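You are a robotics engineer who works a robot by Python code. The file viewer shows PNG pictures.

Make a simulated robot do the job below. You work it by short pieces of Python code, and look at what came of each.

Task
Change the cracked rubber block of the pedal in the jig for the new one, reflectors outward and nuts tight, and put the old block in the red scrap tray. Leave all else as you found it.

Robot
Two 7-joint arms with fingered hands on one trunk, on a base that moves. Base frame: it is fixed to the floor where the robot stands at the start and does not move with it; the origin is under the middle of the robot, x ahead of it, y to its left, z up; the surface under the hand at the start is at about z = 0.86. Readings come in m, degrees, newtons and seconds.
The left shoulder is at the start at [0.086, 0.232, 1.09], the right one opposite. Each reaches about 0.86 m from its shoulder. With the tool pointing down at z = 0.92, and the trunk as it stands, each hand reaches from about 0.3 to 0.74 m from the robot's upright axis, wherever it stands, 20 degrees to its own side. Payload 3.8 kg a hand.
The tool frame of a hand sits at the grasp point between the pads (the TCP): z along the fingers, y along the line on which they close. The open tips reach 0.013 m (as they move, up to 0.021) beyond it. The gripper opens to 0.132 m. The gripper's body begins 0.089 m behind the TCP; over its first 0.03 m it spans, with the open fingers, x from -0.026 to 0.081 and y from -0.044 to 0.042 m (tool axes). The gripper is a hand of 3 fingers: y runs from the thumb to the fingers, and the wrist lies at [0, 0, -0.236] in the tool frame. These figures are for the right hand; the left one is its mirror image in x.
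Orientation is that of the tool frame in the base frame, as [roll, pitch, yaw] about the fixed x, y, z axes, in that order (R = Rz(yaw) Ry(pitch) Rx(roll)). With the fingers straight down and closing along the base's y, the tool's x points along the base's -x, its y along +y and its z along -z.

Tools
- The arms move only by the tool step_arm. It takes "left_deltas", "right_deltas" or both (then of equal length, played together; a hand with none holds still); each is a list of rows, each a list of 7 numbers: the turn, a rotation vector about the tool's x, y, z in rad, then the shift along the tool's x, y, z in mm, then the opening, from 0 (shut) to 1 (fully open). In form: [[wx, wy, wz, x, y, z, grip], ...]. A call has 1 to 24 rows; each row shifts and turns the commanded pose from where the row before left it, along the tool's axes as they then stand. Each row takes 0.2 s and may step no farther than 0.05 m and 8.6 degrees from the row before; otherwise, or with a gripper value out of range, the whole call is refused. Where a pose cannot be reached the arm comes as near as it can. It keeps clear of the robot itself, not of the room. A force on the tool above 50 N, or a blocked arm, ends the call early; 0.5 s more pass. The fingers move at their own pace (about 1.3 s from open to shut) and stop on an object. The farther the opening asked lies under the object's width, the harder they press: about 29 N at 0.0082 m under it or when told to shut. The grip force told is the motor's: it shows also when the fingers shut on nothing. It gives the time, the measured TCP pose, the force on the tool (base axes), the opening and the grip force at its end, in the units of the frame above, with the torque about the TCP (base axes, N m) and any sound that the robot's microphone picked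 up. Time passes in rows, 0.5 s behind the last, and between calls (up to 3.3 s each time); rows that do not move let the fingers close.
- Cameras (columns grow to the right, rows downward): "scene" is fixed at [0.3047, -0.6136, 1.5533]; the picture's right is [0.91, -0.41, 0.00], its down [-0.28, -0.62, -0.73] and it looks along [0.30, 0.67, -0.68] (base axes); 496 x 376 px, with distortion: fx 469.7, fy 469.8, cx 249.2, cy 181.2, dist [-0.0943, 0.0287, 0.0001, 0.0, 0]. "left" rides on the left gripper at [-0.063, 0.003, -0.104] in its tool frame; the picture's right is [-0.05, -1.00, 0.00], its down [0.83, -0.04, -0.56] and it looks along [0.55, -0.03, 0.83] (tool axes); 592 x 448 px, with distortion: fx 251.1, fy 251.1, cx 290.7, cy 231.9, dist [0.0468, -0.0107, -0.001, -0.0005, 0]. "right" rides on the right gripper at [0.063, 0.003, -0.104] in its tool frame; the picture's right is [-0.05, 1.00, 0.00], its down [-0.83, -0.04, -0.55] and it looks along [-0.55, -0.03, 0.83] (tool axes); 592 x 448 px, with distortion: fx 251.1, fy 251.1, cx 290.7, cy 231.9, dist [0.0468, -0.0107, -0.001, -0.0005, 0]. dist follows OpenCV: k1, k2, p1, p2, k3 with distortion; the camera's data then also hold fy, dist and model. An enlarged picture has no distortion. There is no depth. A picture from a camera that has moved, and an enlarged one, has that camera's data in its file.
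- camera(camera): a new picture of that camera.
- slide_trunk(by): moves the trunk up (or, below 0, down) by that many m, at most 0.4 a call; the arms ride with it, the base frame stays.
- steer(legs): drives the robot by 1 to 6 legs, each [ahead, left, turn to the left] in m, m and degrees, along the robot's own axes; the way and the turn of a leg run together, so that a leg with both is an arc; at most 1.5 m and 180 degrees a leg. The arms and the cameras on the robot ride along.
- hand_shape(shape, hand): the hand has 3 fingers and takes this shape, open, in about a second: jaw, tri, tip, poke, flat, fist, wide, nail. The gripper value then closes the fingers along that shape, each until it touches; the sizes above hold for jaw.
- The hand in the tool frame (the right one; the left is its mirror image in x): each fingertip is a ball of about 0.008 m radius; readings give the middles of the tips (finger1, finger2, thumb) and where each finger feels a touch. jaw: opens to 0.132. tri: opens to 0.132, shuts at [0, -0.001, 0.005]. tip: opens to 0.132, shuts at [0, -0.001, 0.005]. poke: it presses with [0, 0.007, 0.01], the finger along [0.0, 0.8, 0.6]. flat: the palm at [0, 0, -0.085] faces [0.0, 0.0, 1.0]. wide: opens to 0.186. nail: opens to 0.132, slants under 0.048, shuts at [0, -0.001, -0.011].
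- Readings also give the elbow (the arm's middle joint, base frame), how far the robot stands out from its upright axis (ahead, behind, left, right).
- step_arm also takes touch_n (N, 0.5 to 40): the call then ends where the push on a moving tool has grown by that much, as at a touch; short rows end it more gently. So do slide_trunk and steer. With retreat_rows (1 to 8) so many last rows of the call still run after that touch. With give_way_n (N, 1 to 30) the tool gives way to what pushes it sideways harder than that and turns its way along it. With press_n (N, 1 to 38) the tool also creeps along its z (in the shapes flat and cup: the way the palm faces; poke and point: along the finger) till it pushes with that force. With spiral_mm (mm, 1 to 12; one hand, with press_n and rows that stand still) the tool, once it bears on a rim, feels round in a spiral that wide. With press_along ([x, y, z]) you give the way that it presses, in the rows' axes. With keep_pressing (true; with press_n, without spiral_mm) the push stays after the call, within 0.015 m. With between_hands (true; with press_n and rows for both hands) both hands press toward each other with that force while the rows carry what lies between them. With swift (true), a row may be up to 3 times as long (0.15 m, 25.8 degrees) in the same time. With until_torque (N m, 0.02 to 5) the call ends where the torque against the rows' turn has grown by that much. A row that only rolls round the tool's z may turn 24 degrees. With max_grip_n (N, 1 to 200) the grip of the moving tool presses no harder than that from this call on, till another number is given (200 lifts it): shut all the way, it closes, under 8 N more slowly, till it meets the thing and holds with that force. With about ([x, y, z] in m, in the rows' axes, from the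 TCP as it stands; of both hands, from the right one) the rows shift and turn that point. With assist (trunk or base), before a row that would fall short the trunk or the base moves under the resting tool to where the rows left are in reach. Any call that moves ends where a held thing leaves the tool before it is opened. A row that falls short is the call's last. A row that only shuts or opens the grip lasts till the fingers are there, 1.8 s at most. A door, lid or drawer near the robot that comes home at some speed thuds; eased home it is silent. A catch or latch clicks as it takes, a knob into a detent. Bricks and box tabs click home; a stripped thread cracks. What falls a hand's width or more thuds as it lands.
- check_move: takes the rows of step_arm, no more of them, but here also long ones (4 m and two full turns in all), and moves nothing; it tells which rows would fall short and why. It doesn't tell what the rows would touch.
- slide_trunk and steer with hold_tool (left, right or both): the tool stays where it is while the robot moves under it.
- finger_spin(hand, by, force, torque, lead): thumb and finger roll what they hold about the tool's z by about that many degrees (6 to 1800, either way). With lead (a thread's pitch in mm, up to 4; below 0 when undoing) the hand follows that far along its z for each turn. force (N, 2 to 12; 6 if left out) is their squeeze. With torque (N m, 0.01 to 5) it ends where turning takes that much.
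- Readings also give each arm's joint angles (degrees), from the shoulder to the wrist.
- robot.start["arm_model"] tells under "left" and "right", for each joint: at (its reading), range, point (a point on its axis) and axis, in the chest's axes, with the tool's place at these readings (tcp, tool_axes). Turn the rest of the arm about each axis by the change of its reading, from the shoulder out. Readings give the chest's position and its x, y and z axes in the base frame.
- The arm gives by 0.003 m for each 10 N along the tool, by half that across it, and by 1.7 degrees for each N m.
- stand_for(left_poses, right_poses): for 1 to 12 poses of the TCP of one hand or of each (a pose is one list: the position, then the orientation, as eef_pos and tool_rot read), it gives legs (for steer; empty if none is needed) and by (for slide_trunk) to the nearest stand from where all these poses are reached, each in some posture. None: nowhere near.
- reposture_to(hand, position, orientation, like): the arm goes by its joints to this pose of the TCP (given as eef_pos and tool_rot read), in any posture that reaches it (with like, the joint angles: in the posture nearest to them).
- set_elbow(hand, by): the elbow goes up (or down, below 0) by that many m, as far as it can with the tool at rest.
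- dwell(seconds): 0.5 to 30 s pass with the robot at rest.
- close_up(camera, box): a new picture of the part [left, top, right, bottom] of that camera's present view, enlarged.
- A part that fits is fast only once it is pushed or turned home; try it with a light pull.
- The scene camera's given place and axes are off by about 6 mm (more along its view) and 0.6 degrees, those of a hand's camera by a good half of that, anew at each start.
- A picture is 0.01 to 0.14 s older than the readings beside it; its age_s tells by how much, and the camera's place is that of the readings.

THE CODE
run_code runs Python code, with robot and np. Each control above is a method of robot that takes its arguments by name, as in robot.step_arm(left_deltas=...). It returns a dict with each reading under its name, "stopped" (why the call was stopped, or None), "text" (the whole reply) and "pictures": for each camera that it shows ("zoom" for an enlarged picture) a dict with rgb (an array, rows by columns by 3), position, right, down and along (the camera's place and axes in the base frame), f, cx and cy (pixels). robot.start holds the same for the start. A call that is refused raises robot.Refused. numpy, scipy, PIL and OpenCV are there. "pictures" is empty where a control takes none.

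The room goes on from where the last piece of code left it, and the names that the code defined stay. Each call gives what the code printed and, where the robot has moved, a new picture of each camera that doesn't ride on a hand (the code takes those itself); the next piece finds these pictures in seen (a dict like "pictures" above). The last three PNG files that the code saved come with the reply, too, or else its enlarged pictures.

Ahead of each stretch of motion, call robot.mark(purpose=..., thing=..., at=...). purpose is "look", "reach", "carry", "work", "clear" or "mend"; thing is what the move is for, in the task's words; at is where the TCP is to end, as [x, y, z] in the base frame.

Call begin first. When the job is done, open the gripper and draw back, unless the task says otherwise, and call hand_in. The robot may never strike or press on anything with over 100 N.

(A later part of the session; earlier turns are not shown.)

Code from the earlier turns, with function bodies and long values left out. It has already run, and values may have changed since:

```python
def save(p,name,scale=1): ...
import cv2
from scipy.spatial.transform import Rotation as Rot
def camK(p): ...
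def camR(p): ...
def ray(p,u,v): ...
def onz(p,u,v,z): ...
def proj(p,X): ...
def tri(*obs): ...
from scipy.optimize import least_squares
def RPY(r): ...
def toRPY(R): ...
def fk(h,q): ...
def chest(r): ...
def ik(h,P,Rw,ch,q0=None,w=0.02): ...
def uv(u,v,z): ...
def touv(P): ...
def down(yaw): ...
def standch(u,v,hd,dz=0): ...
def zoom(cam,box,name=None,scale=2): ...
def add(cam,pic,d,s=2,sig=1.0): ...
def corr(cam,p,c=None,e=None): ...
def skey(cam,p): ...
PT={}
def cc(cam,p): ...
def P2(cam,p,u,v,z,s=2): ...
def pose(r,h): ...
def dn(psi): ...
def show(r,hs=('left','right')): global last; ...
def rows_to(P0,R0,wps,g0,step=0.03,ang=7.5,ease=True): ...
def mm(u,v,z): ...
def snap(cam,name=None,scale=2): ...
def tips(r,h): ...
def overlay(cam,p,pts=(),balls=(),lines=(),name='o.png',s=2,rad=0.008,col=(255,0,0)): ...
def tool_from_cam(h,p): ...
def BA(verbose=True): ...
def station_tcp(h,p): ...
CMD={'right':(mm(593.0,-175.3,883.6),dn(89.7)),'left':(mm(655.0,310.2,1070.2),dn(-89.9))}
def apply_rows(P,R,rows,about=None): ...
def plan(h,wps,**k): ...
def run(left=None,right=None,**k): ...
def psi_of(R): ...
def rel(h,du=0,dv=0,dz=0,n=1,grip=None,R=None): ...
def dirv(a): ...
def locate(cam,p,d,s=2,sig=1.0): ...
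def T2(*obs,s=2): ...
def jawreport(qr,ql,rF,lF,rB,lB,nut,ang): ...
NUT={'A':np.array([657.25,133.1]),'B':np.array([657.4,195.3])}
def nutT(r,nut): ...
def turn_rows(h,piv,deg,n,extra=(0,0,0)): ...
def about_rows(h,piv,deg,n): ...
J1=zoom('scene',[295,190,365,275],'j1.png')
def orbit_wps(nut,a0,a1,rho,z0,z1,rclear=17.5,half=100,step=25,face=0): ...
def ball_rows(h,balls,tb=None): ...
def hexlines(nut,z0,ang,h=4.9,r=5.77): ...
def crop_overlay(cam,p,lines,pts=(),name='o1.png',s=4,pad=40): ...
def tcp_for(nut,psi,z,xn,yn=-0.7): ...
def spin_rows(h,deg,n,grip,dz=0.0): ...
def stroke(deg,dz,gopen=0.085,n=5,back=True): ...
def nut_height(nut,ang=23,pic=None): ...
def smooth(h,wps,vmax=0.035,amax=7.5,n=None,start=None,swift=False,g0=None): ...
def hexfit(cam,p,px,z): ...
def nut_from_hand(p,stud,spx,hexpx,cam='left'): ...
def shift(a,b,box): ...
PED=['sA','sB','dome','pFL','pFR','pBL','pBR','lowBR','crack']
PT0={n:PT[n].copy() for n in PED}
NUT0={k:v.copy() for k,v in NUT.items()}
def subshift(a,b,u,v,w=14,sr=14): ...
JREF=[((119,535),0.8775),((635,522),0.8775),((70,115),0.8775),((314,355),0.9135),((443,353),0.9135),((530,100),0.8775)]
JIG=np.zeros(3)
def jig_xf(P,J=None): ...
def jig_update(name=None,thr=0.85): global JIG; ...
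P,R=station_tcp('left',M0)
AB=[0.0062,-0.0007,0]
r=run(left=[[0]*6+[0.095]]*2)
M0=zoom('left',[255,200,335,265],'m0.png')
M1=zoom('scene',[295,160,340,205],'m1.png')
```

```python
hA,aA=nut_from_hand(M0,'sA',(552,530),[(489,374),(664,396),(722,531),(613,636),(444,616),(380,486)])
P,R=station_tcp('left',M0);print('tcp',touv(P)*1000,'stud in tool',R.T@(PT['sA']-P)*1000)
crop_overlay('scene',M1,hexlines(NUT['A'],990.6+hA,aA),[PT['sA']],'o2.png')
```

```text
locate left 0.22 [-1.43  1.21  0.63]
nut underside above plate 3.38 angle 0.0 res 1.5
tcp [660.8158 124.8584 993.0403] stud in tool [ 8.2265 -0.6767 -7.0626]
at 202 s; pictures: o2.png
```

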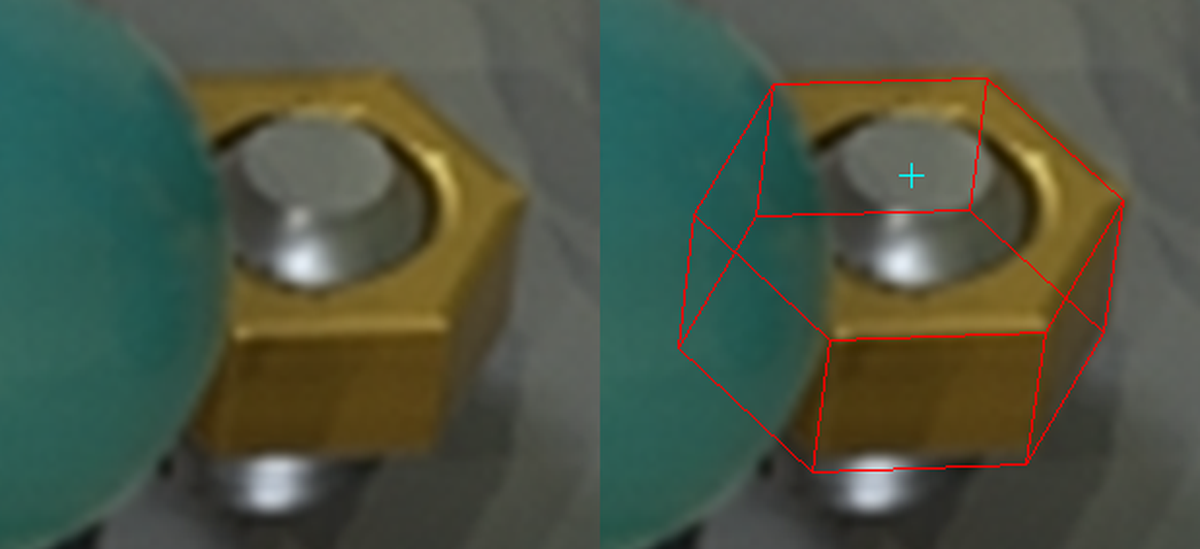

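```python
robot.mark(purpose='work',thing='undo the nut over the cracked block',at=list(tcp_for(NUT['A'],150,994,6.2)))
r=run(left=[[0,0,0,1.8,0,0,0.085]]+spin_rows('left',-38,5,0.085,0),about=AB)
M0=zoom('left',[255,200,335,265],'m0.png')
if abs(r['left_eef_pos'][2]-0.9932)<0.0016:
    r=run(left=[[0]*6+[0.0]]+spin_rows('left',92,11,0.0,0.1),about=AB)
    M1=zoom('left',[255,200,335,265],'m1.png')
    if not r['stopped']:
        r=run(left=[[0]*6+[0.085]]+spin_rows('left',-120,15,0.085,0),about=AB)
        M2=zoom('left',[255,200,335,265],'m2.png')
```

```text
t 204.0 stopped: None
left [657.4 126.8 992.9] psi 58.0 tiltuv [-0.2 -0.1] F [ 0.5 -0.4  0. ] M [ 0.01 -0.01  0.  ] w 0.0121 gf 0.1 q [ 121   43  -64   93  -78  102 -132]
  > left joints allow a turn about the tool's z of: [40.0, -330.0]
   cmd left [658.1 127.8 993.1] meas-cmd [-0.7 -1.  -0.2]
t 207.5 stopped: None
left [666.7 130.1 991. ] psi 150.1 tiltuv [-0.  -0.1] F [-1.  -0.4 -3.1] M [ 0.01 -0.02  0.  ] w 0.0 gf 5.0 q [129  46 -77  92 -72  94 -44]
  > left_touch: [-, [0.0087, 0.0037, -0.0056], [0.0037, -0.0044, -0.0057]]
  > left joints allow a turn about the tool's z of: [130.0, -240.0]
   cmd left [666.5 130.9 993.2] meas-cmd [ 0.2 -0.9 -2.2]
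t 212.0 stopped: None
left [654.3 129.8 992.2] psi 30.2 tiltuv [-0.2 -0.1] F [-0.6 -0.2  0.6] M [-0.   -0.02  0.02] w 0.0116 gf 0.0 q [ 124   44  -66   94  -76  101 -160]
  > left joints allow a turn about the tool's z of: [10.0, -360.0]
   cmd left [655.8 129.7 993.2] meas-cmd [-1.5  0.1 -1. ]
at 212 s; pictures: scene, m0.png, m1.png, m2.png
```

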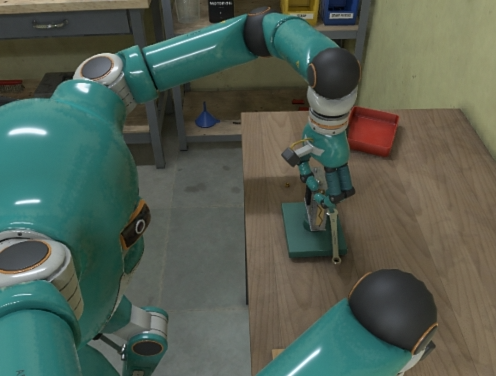

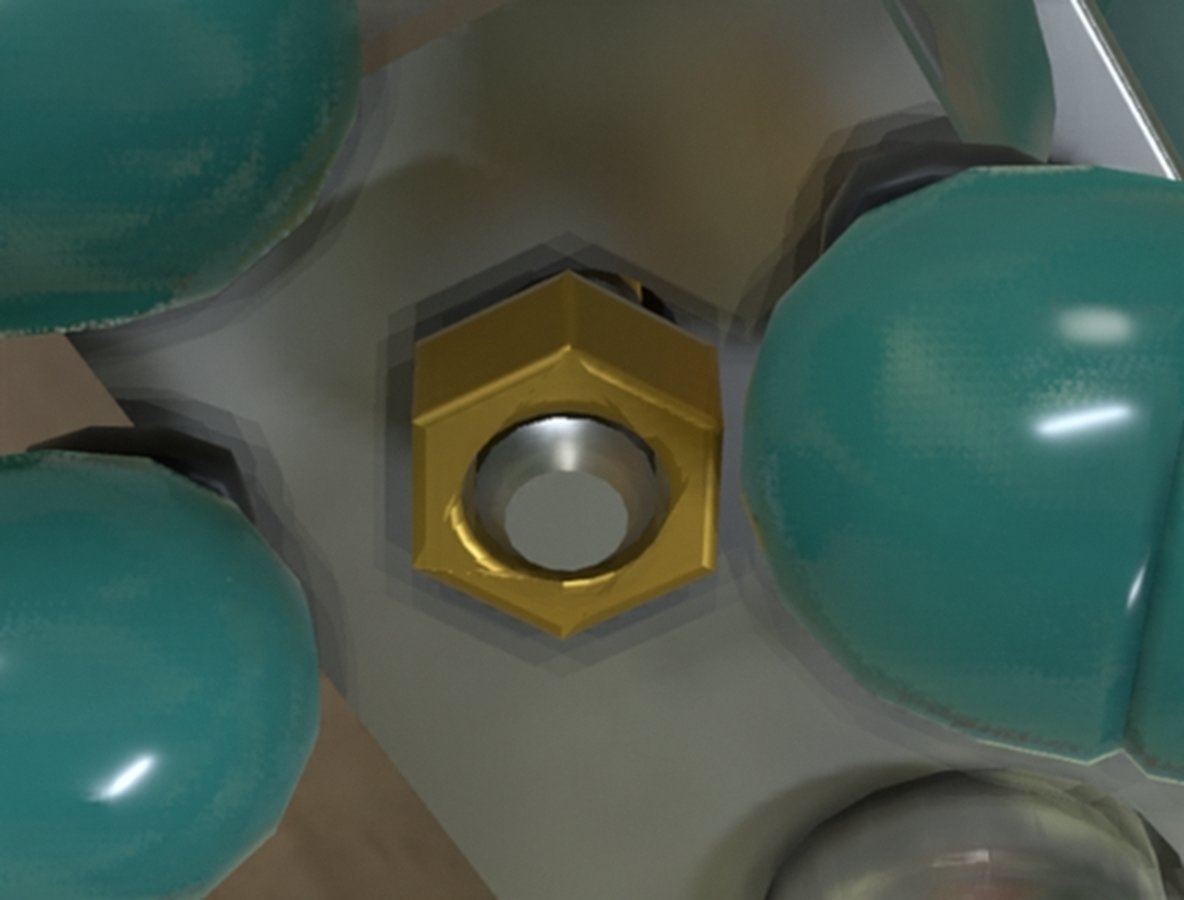

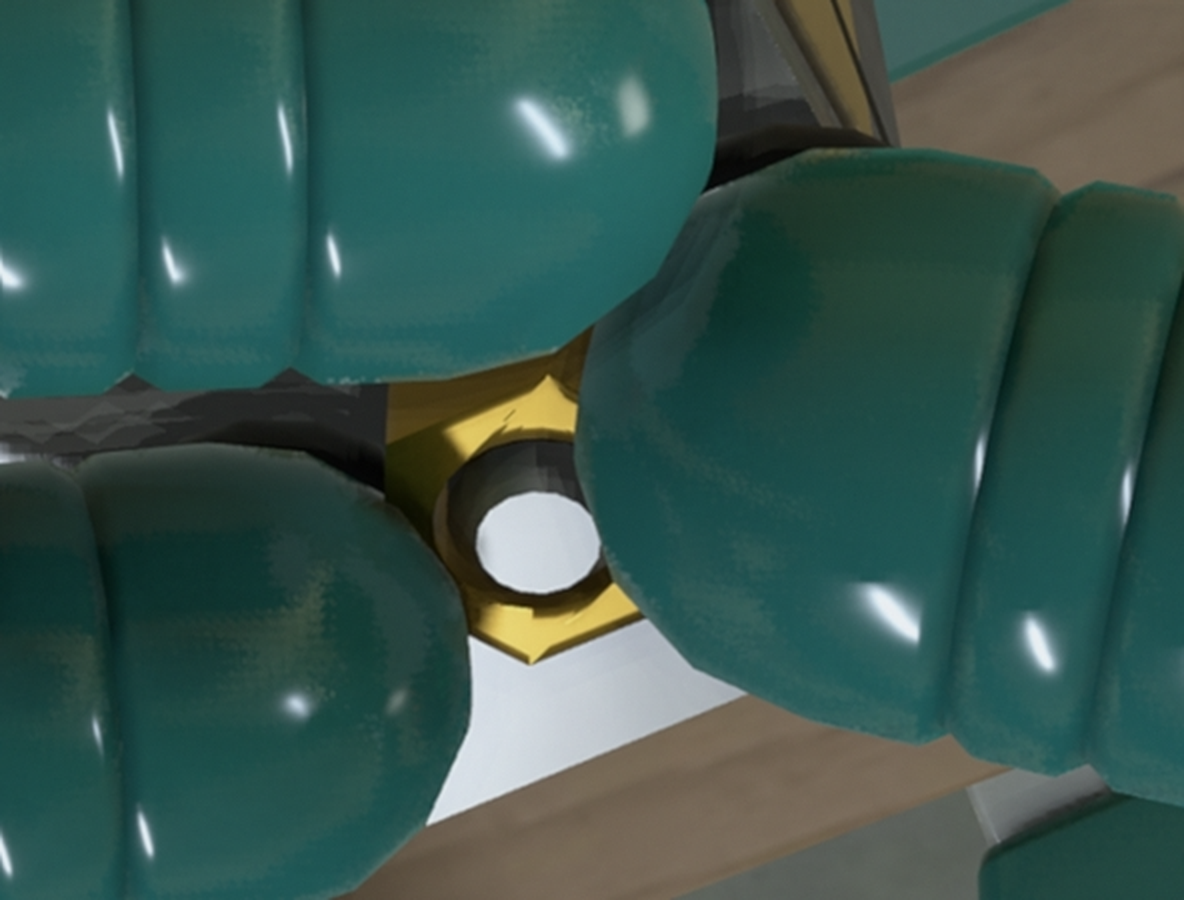

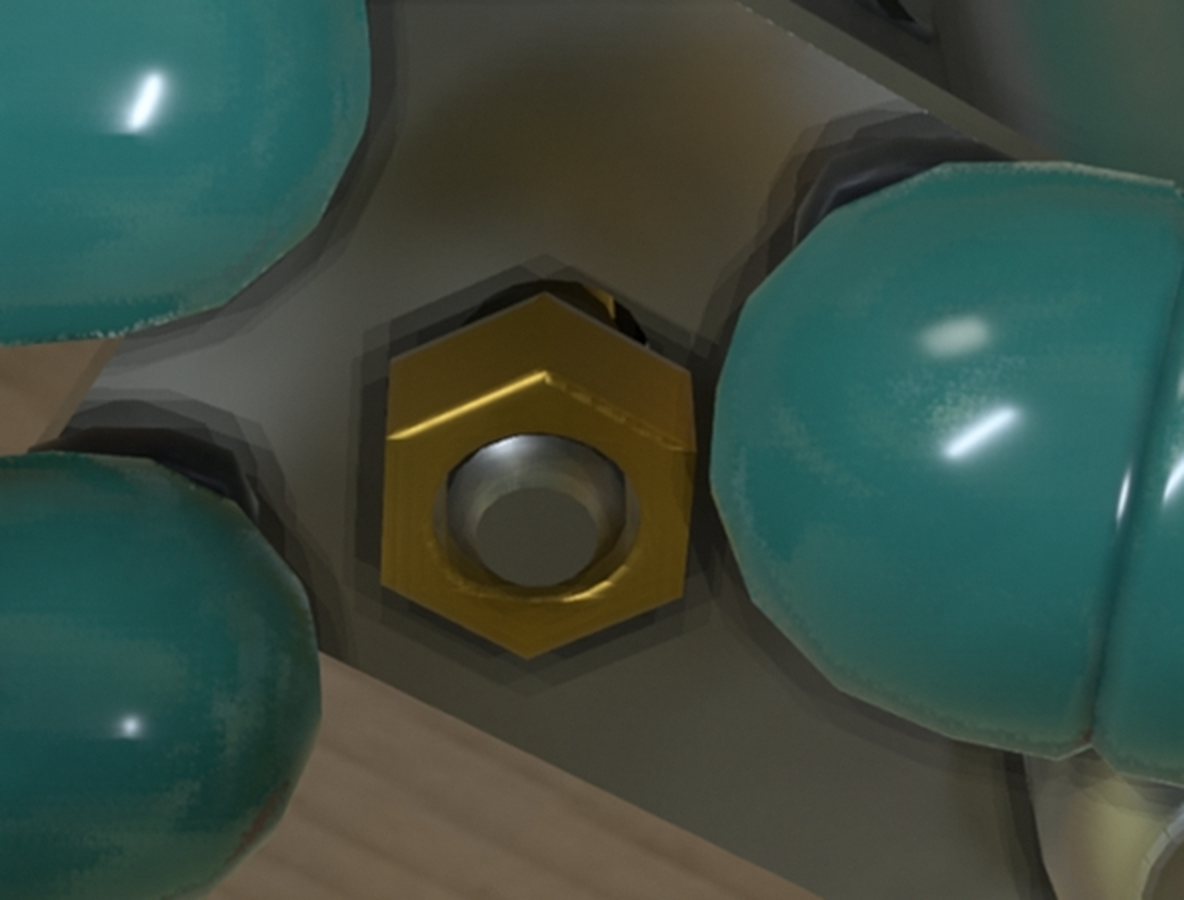

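```python
import inspect
jig_update()
pl=zoom('left',[230,170,360,290],'l1.png')
ps=zoom('scene',[280,140,370,230],'s1.png')
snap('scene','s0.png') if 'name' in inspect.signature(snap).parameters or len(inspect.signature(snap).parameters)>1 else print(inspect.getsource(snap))
```

```text
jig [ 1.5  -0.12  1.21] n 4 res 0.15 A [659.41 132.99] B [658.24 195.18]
at 212 s; pictures: l1.png, s1.png, s0.png
```

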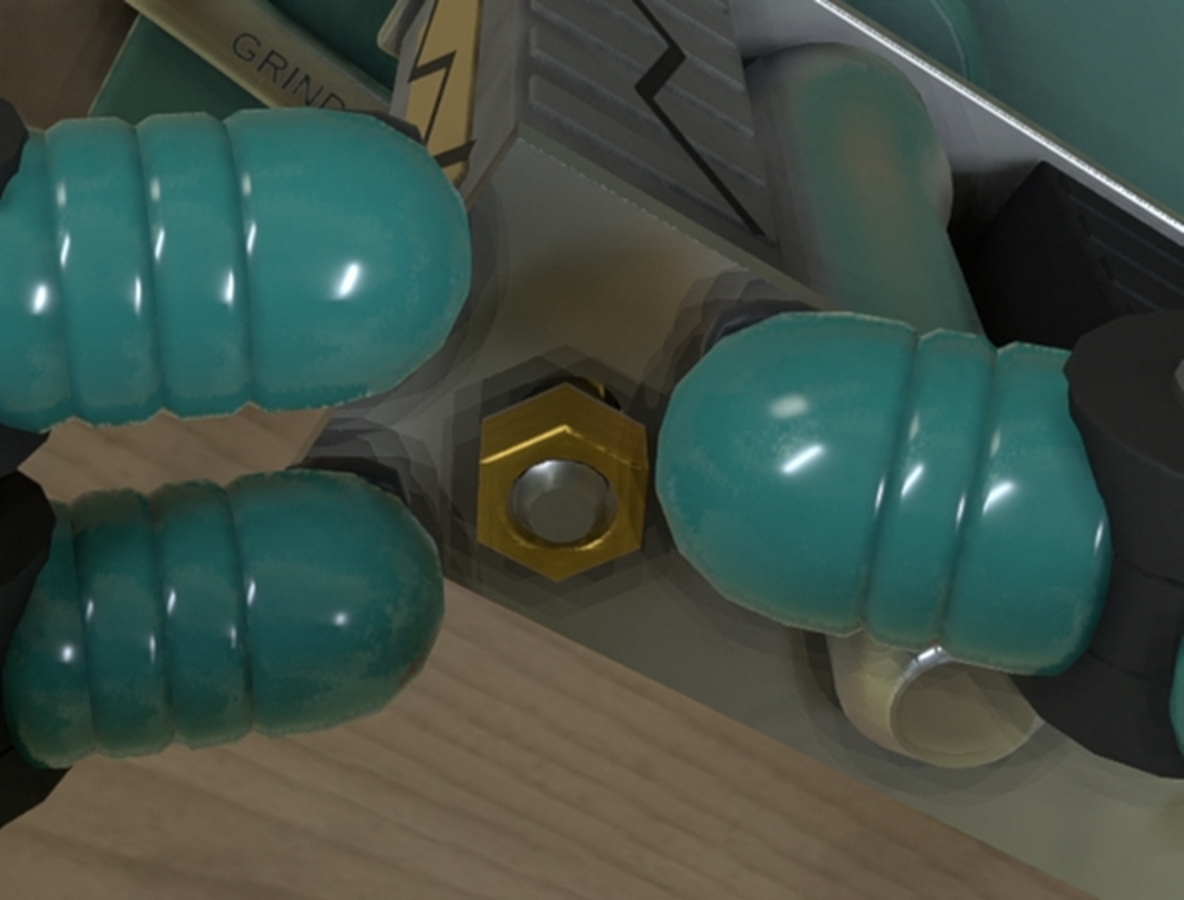

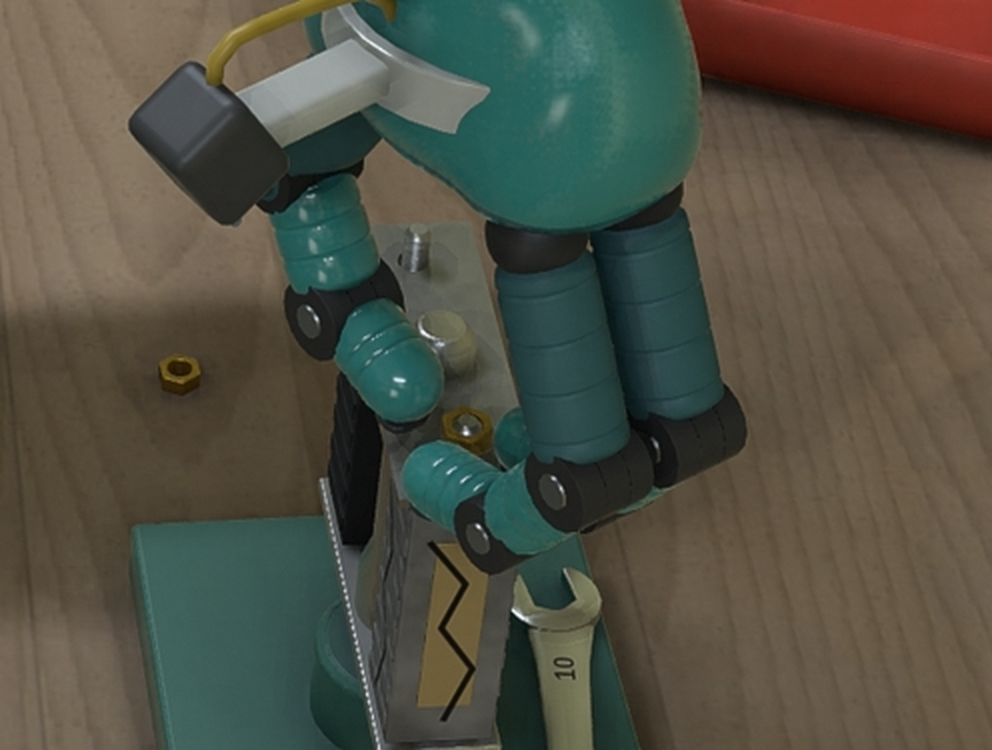

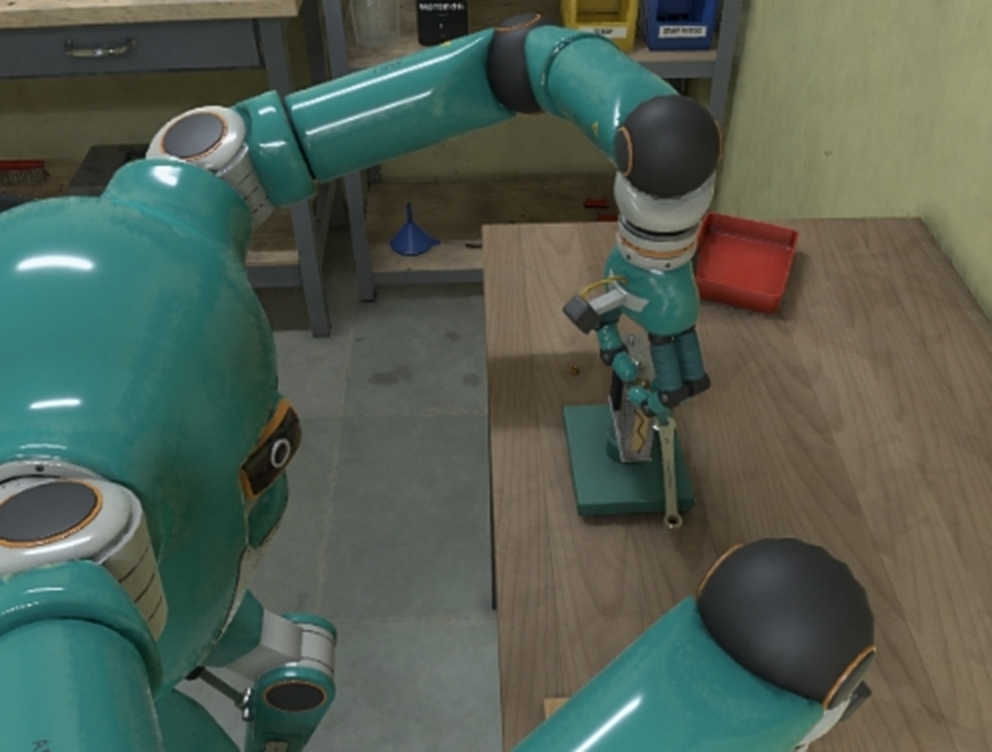

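```python
robot.mark(purpose='work',thing='nut of the cracked block',at=[float(x) for x in mm(664.5,129.5,993.7)])
r=run(left=[[0]*6+[0.0]]+spin_rows('left',120,15,0.0,0.5),about=AB,max_grip_n=9)
print(r['left_fingertips'] if 'left_fingertips' in r else '', [l for l in r['text'].split('\n') if l.startswith('left_finger')])
pl=zoom('left',[230,170,360,290],'l1.png')
ps=zoom('scene',[295,150,340,195],'s1.png')
```

```text
t 216.2 stopped: None
left [665.3 130.6 991.9] psi 150.4 tiltuv [-0.2  0. ] F [-1.2  0.1  3.4] M [0.01 0.   0.02] w 0.0012 gf 9.0 q [130  46 -76  92 -72  95 -44]
  > left_touch: [-, [0.0075, 0.0052, -0.0034], [0.0049, -0.0051, -0.0031]]
  > left joints allow a turn about the tool's z of: [130.0, -240.0]
   cmd left [666.5 130.9 993.7] meas-cmd [-1.2 -0.4 -1.8]
[[-0.0119, 0.0027, -0.0134], [0.0122, 0.0098, -0.0101], [-0.0004, -0.0115, -0.012]] ['left_finger_force: 9.0', 'left_fingertips: [[-0.0119, 0.0027, -0.0134], [0.0122, 0.0098, -0.0101], [-0.0004, -0.0115, -0.012]]']
at 216 s; pictures: scene, l1.png, s1.png
```

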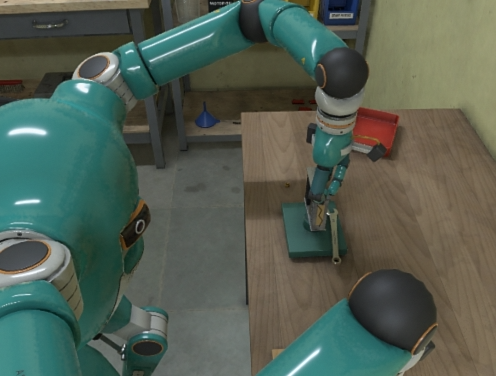

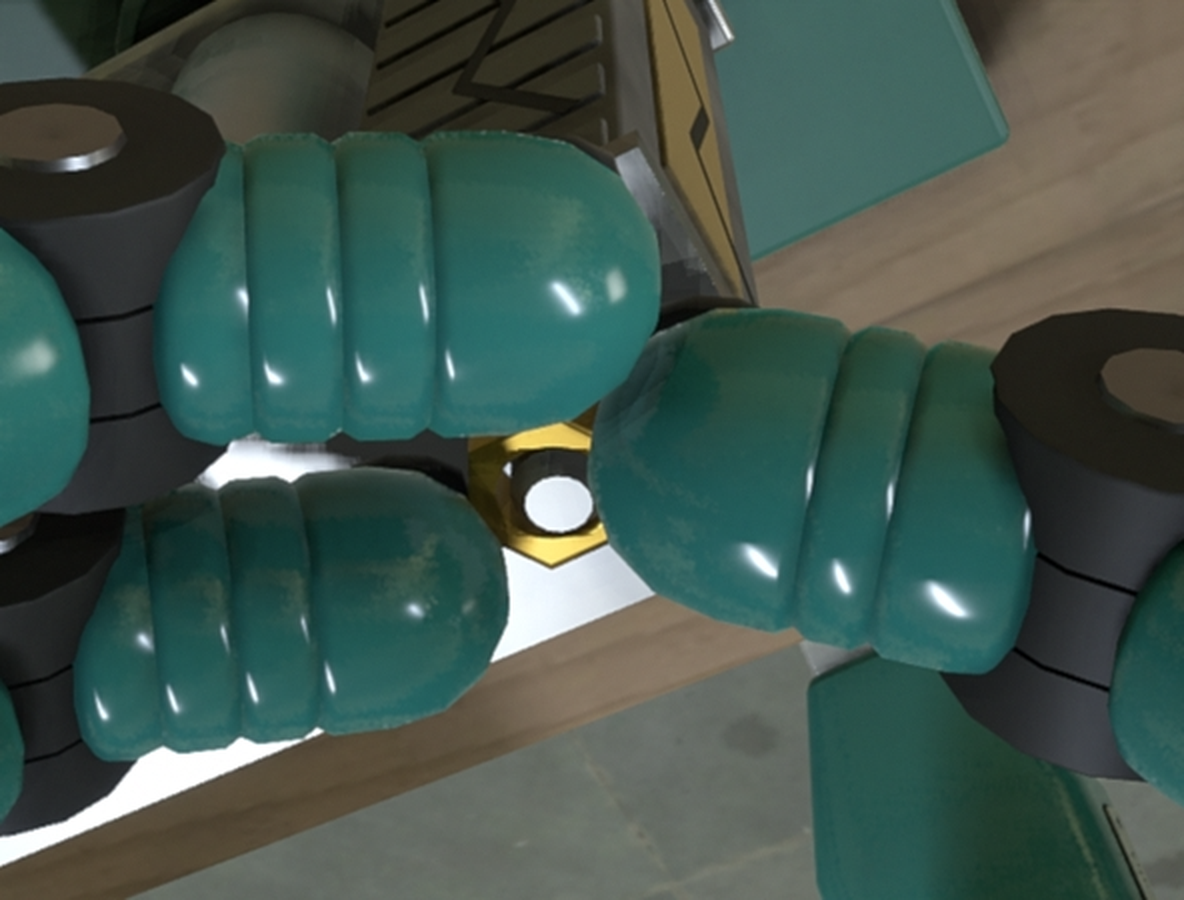

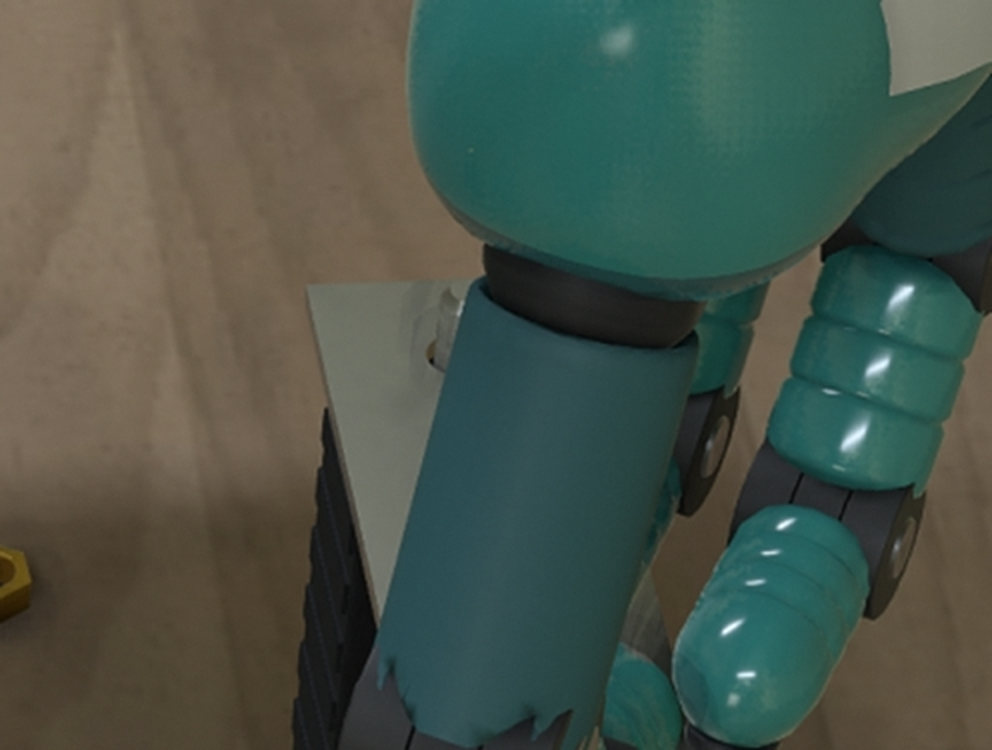

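```python
robot.mark(purpose='carry',thing='nut of the cracked block',at=[float(x) for x in mm(625,350,859.5)])
r=run(left=rel('left',dz=3,n=2,grip=0.0)+rel('left',dz=11,n=3,grip=0.0),touch_n=6)
print([l for l in r['text'].split('\n') if l.startswith('left_finger')])
pl=zoom('left',[230,170,360,290],'l1.png')
ps=zoom('scene',[295,150,340,195],'s1.png')
```

```text
t 217.6 stopped: None
left [ 666.9  129.3 1005.5] psi 150.2 tiltuv [-0.1 -0. ] F [ 0.   0.  -0.4] M [-0.03  0.02  0.01] w 0.0022 gf 4.3 q [131  46 -76  90 -71  96 -44]
  > left_touch: [-, [0.0072, 0.0049, -0.0042], [0.0042, -0.005, -0.0035]]
  > left joints allow a turn about the tool's z of: [130.0, -240.0]
   cmd left [ 666.5  130.9 1007.7] meas-cmd [ 0.3 -1.7 -2.2]
['left_finger_force: 4.3', 'left_fingertips: [[-0.0118, 0.0066, -0.0118], [0.0122, 0.0098, -0.0101], [-0.0004, -0.0115, -0.012]]']
at 218 s; pictures: scene, l1.png, s1.png
```

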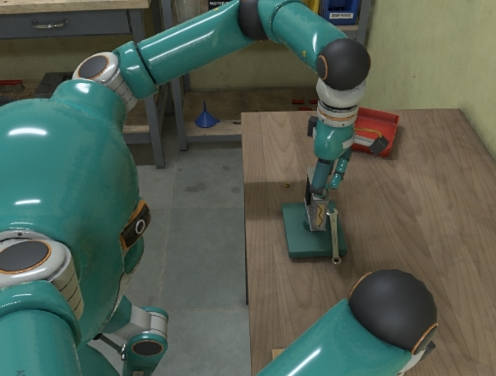

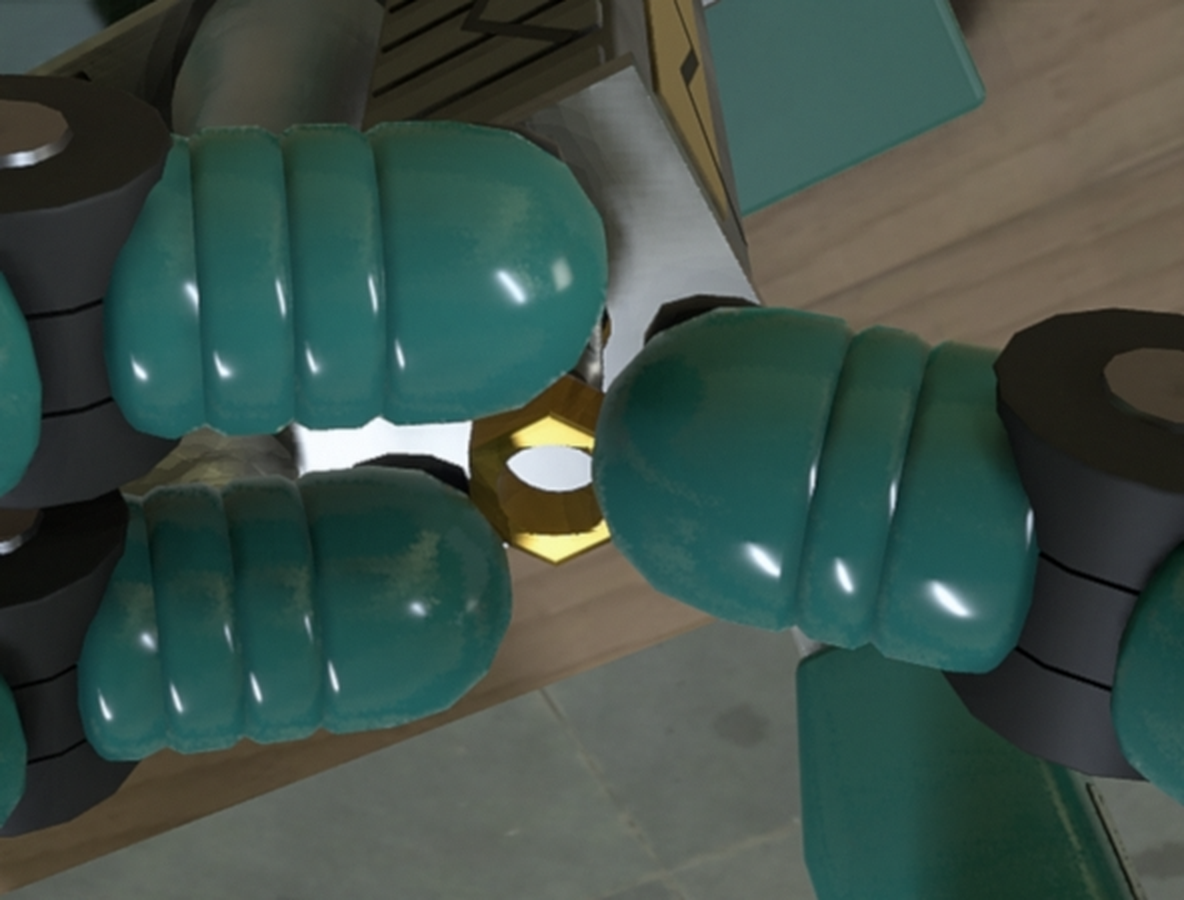

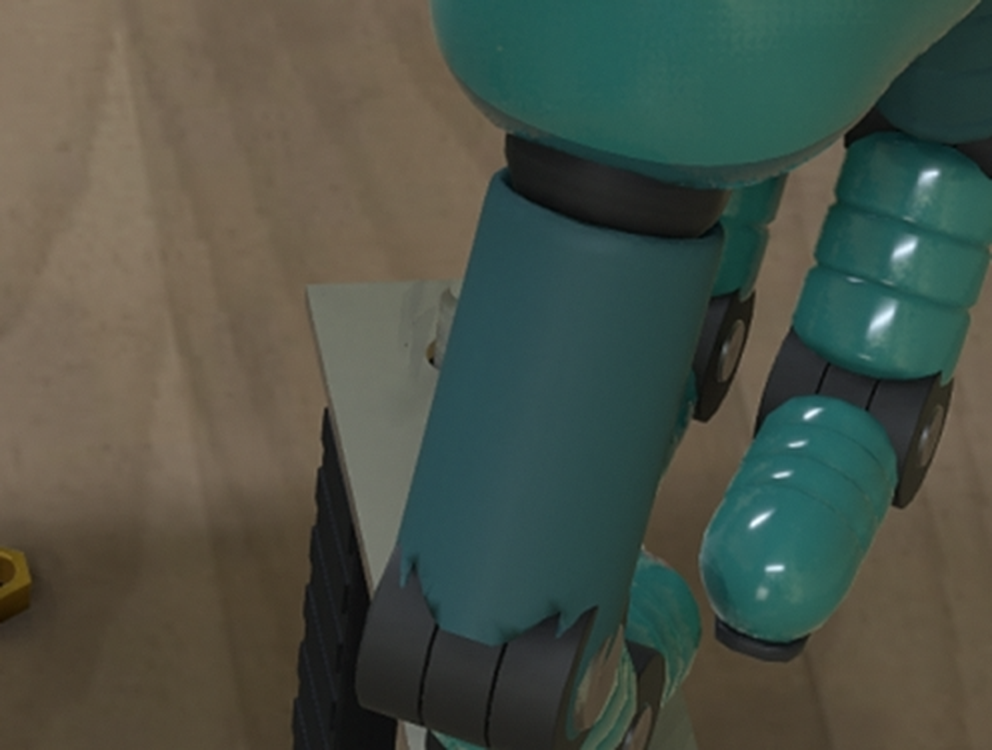

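```python
rows=smooth('left',[(663,150,1022,147,0.0),(645,255,1015,122,0.0),(627,335,945,96,0.0),(625,345,868,90,0.0)],vmax=0.035)
print(len(rows))
r=run(left=rows)
print([l for l in r['text'].split('\n') if l.startswith('left_finger')])
pl=zoom('left',[230,170,360,290],'l1.png')
r=run(left=rel('left',dz=-10,n=5,grip=0.0),touch_n=1.8)
pl2=zoom('left',[230,170,360,290],'l2.png')
```

```text
14
t 220.9 stopped: None
left [625.3 344.4 865.3] psi 89.7 tiltuv [0.2 0.1] F [0.5 0.8 1. ] M [ 0.02  0.03 -0.04] w 0.0017 gf 4.3 q [ 101   80  -72  120  -85   84 -116]
  > left_touch: [-, [0.008, 0.0047, -0.0034], [0.0055, -0.0046, -0.0033]]
  > left joints allow a turn about the tool's z of: [50.0, -290.0]
   cmd left [625. 345. 868.] meas-cmd [ 0.3 -0.6 -2.7]
['left_finger_force: 4.3', 'left_fingertips: [[-0.0118, 0.0066, -0.0118], [0.0122, 0.0098, -0.0101], [-0.0004, -0.0115, -0.012]]']
t 222.5 stopped: stopped in row 5 (left hand): the force on the tool changed by as much as was asked; the commanded pose now lies on the row's line, as far along as the tool got
left [626.5 345.3 857.6] psi 89.8 tiltuv [0.2 0.1] F [0.4 0.1 0.6] M [0.01 0.01 0.02] w 0.002 gf 4.7 q [ 100   80  -72  120  -86   84 -116]
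  > left_touch: [-, [0.0077, 0.0054, -0.0046], [0.0046, -0.0055, -0.0037]]
  > left joints allow a turn about the tool's z of: [50.0, -290.0]
  > stopped in row 5 (left hand): the force on the tool changed by as much as was asked; the commanded pose now lies on the row's line, as far along as the tool got
at 223 s; pictures: scene, l1.png, l2.png
```

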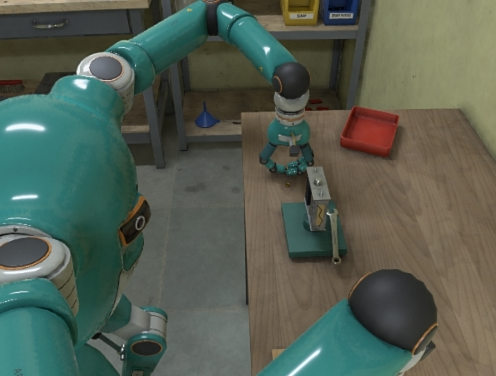

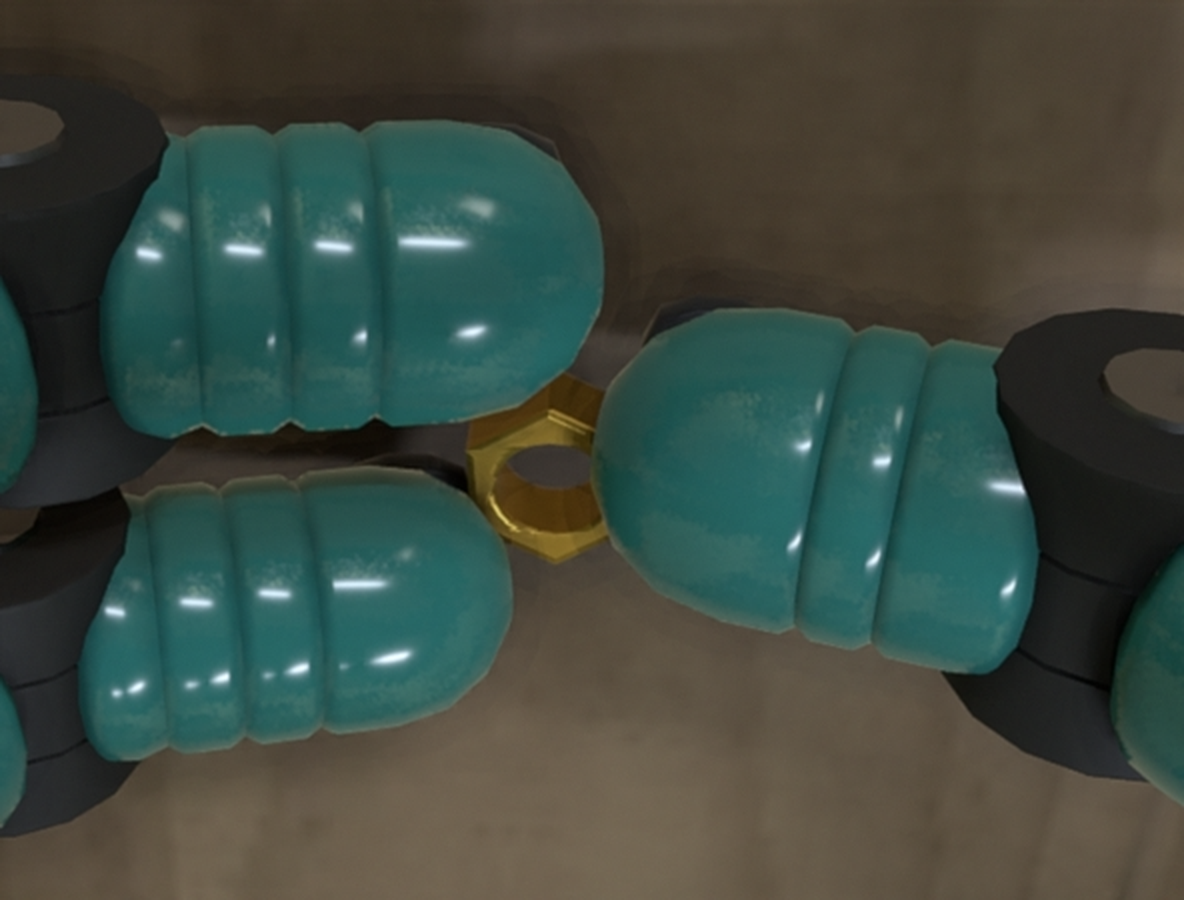

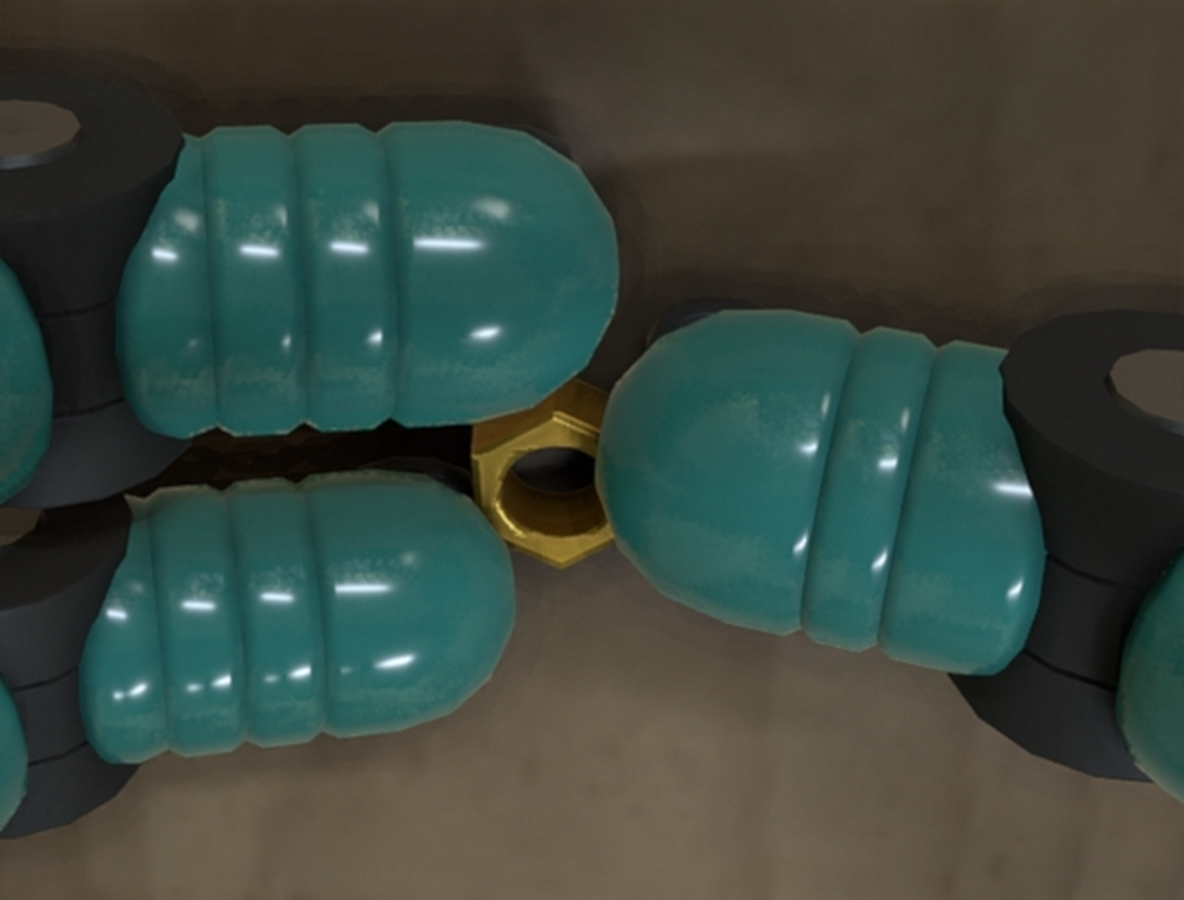

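```python
ps=zoom('scene',[298,160,338,205],'s1.png')
jig_update()
CMD['left']=(mm(625.3,345,858.5),dn(90))
robot.mark(purpose='clear',thing='nut of the cracked block',at=[float(x) for x in mm(625.3,345,880)])
r=run(left=rel('left',dz=1.5,n=1,grip=0.085)+rel('left',dz=0.5,n=1,grip=0.085)+rel('left',dz=14,n=2,grip=0.085))
pl=zoom('left',[200,120,400,300],'l1.png')
JA=JIG[2]
CEN=(NUT['A']+NUT['B'])/2
print(CEN,JA, touv(PT['dome'])*1000, [ (touv(PT[k])*1000).round(1) for k in ('pBL','pBR','pFL','pFR')])
robot.mark(purpose='reach',thing='end plate of the pedal',at=[float(x) for x in mm(*CEN,990)])
rows=smooth('left',[(628,338,940,90,0.2),(645,262,1022,90.6,0.3),(CEN[0],CEN[1]+8,1030,90+JA,0.33),(CEN[0],CEN[1],1018,90+JA,0.33)],vmax=0.035)
print(len(rows))
r=run(left=rows)
print([l for l in r['text'].split('\n') if l.startswith('left_finger')])
pl2=zoom('left',[190,110,400,300],'l2.png')
ps2=zoom('scene',[280,140,360,210],'s2.png')
```

```text
jig [ 1.42 -0.01  1.26] n 4 res 0.17 A [659.36 133.1 ] B [658.13 195.28]
t 223.6 stopped: None
left [625.3 344.8 873.5] psi 89.8 tiltuv [0.2 0.1] F [-0.1 -0.3 -0.4] M [ 0.01 -0.02 -0.01] w 0.0101 gf 0.1 q [ 102   81  -71  120  -84   85 -116]
  > left joints allow a turn about the tool's z of: [50.0, -290.0]
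   cmd left [625.3 345.  874.5] meas-cmd [-0.  -0.2 -1. ]
[658.7457 164.1906] 1.264233660317152 [658.7419 164.1643 999.1346] [array([673. , 208.6, 990.5]), array([674.6, 120.4, 990.5]), array([643.1, 208. , 990.5]), array([644.6, 119.8, 990.6])]
12
t 226.5 stopped: None
left [ 659.3  163.8 1019.6] psi 91.1 tiltuv [ 0.  -0.2] F [-0.4 -0.1  1.2] M [ 0.02 -0.    0.01] w 0.0417 gf 0.0 q [ 128   51  -68   95  -72  102 -102]
  > left joints allow a turn about the tool's z of: [70.0, -300.0]
   cmd left [ 658.7  164.2 1018. ] meas-cmd [ 0.6 -0.4  1.6]
['left_finger_force: 0.0', 'left_fingertips: [[-0.0125, 0.0293, -0.0109], [0.0122, 0.0302, -0.0105], [0.0003, -0.0304, -0.0119]]']
at 226 s; pictures: scene, l1.png, l2.png, s2.png
```

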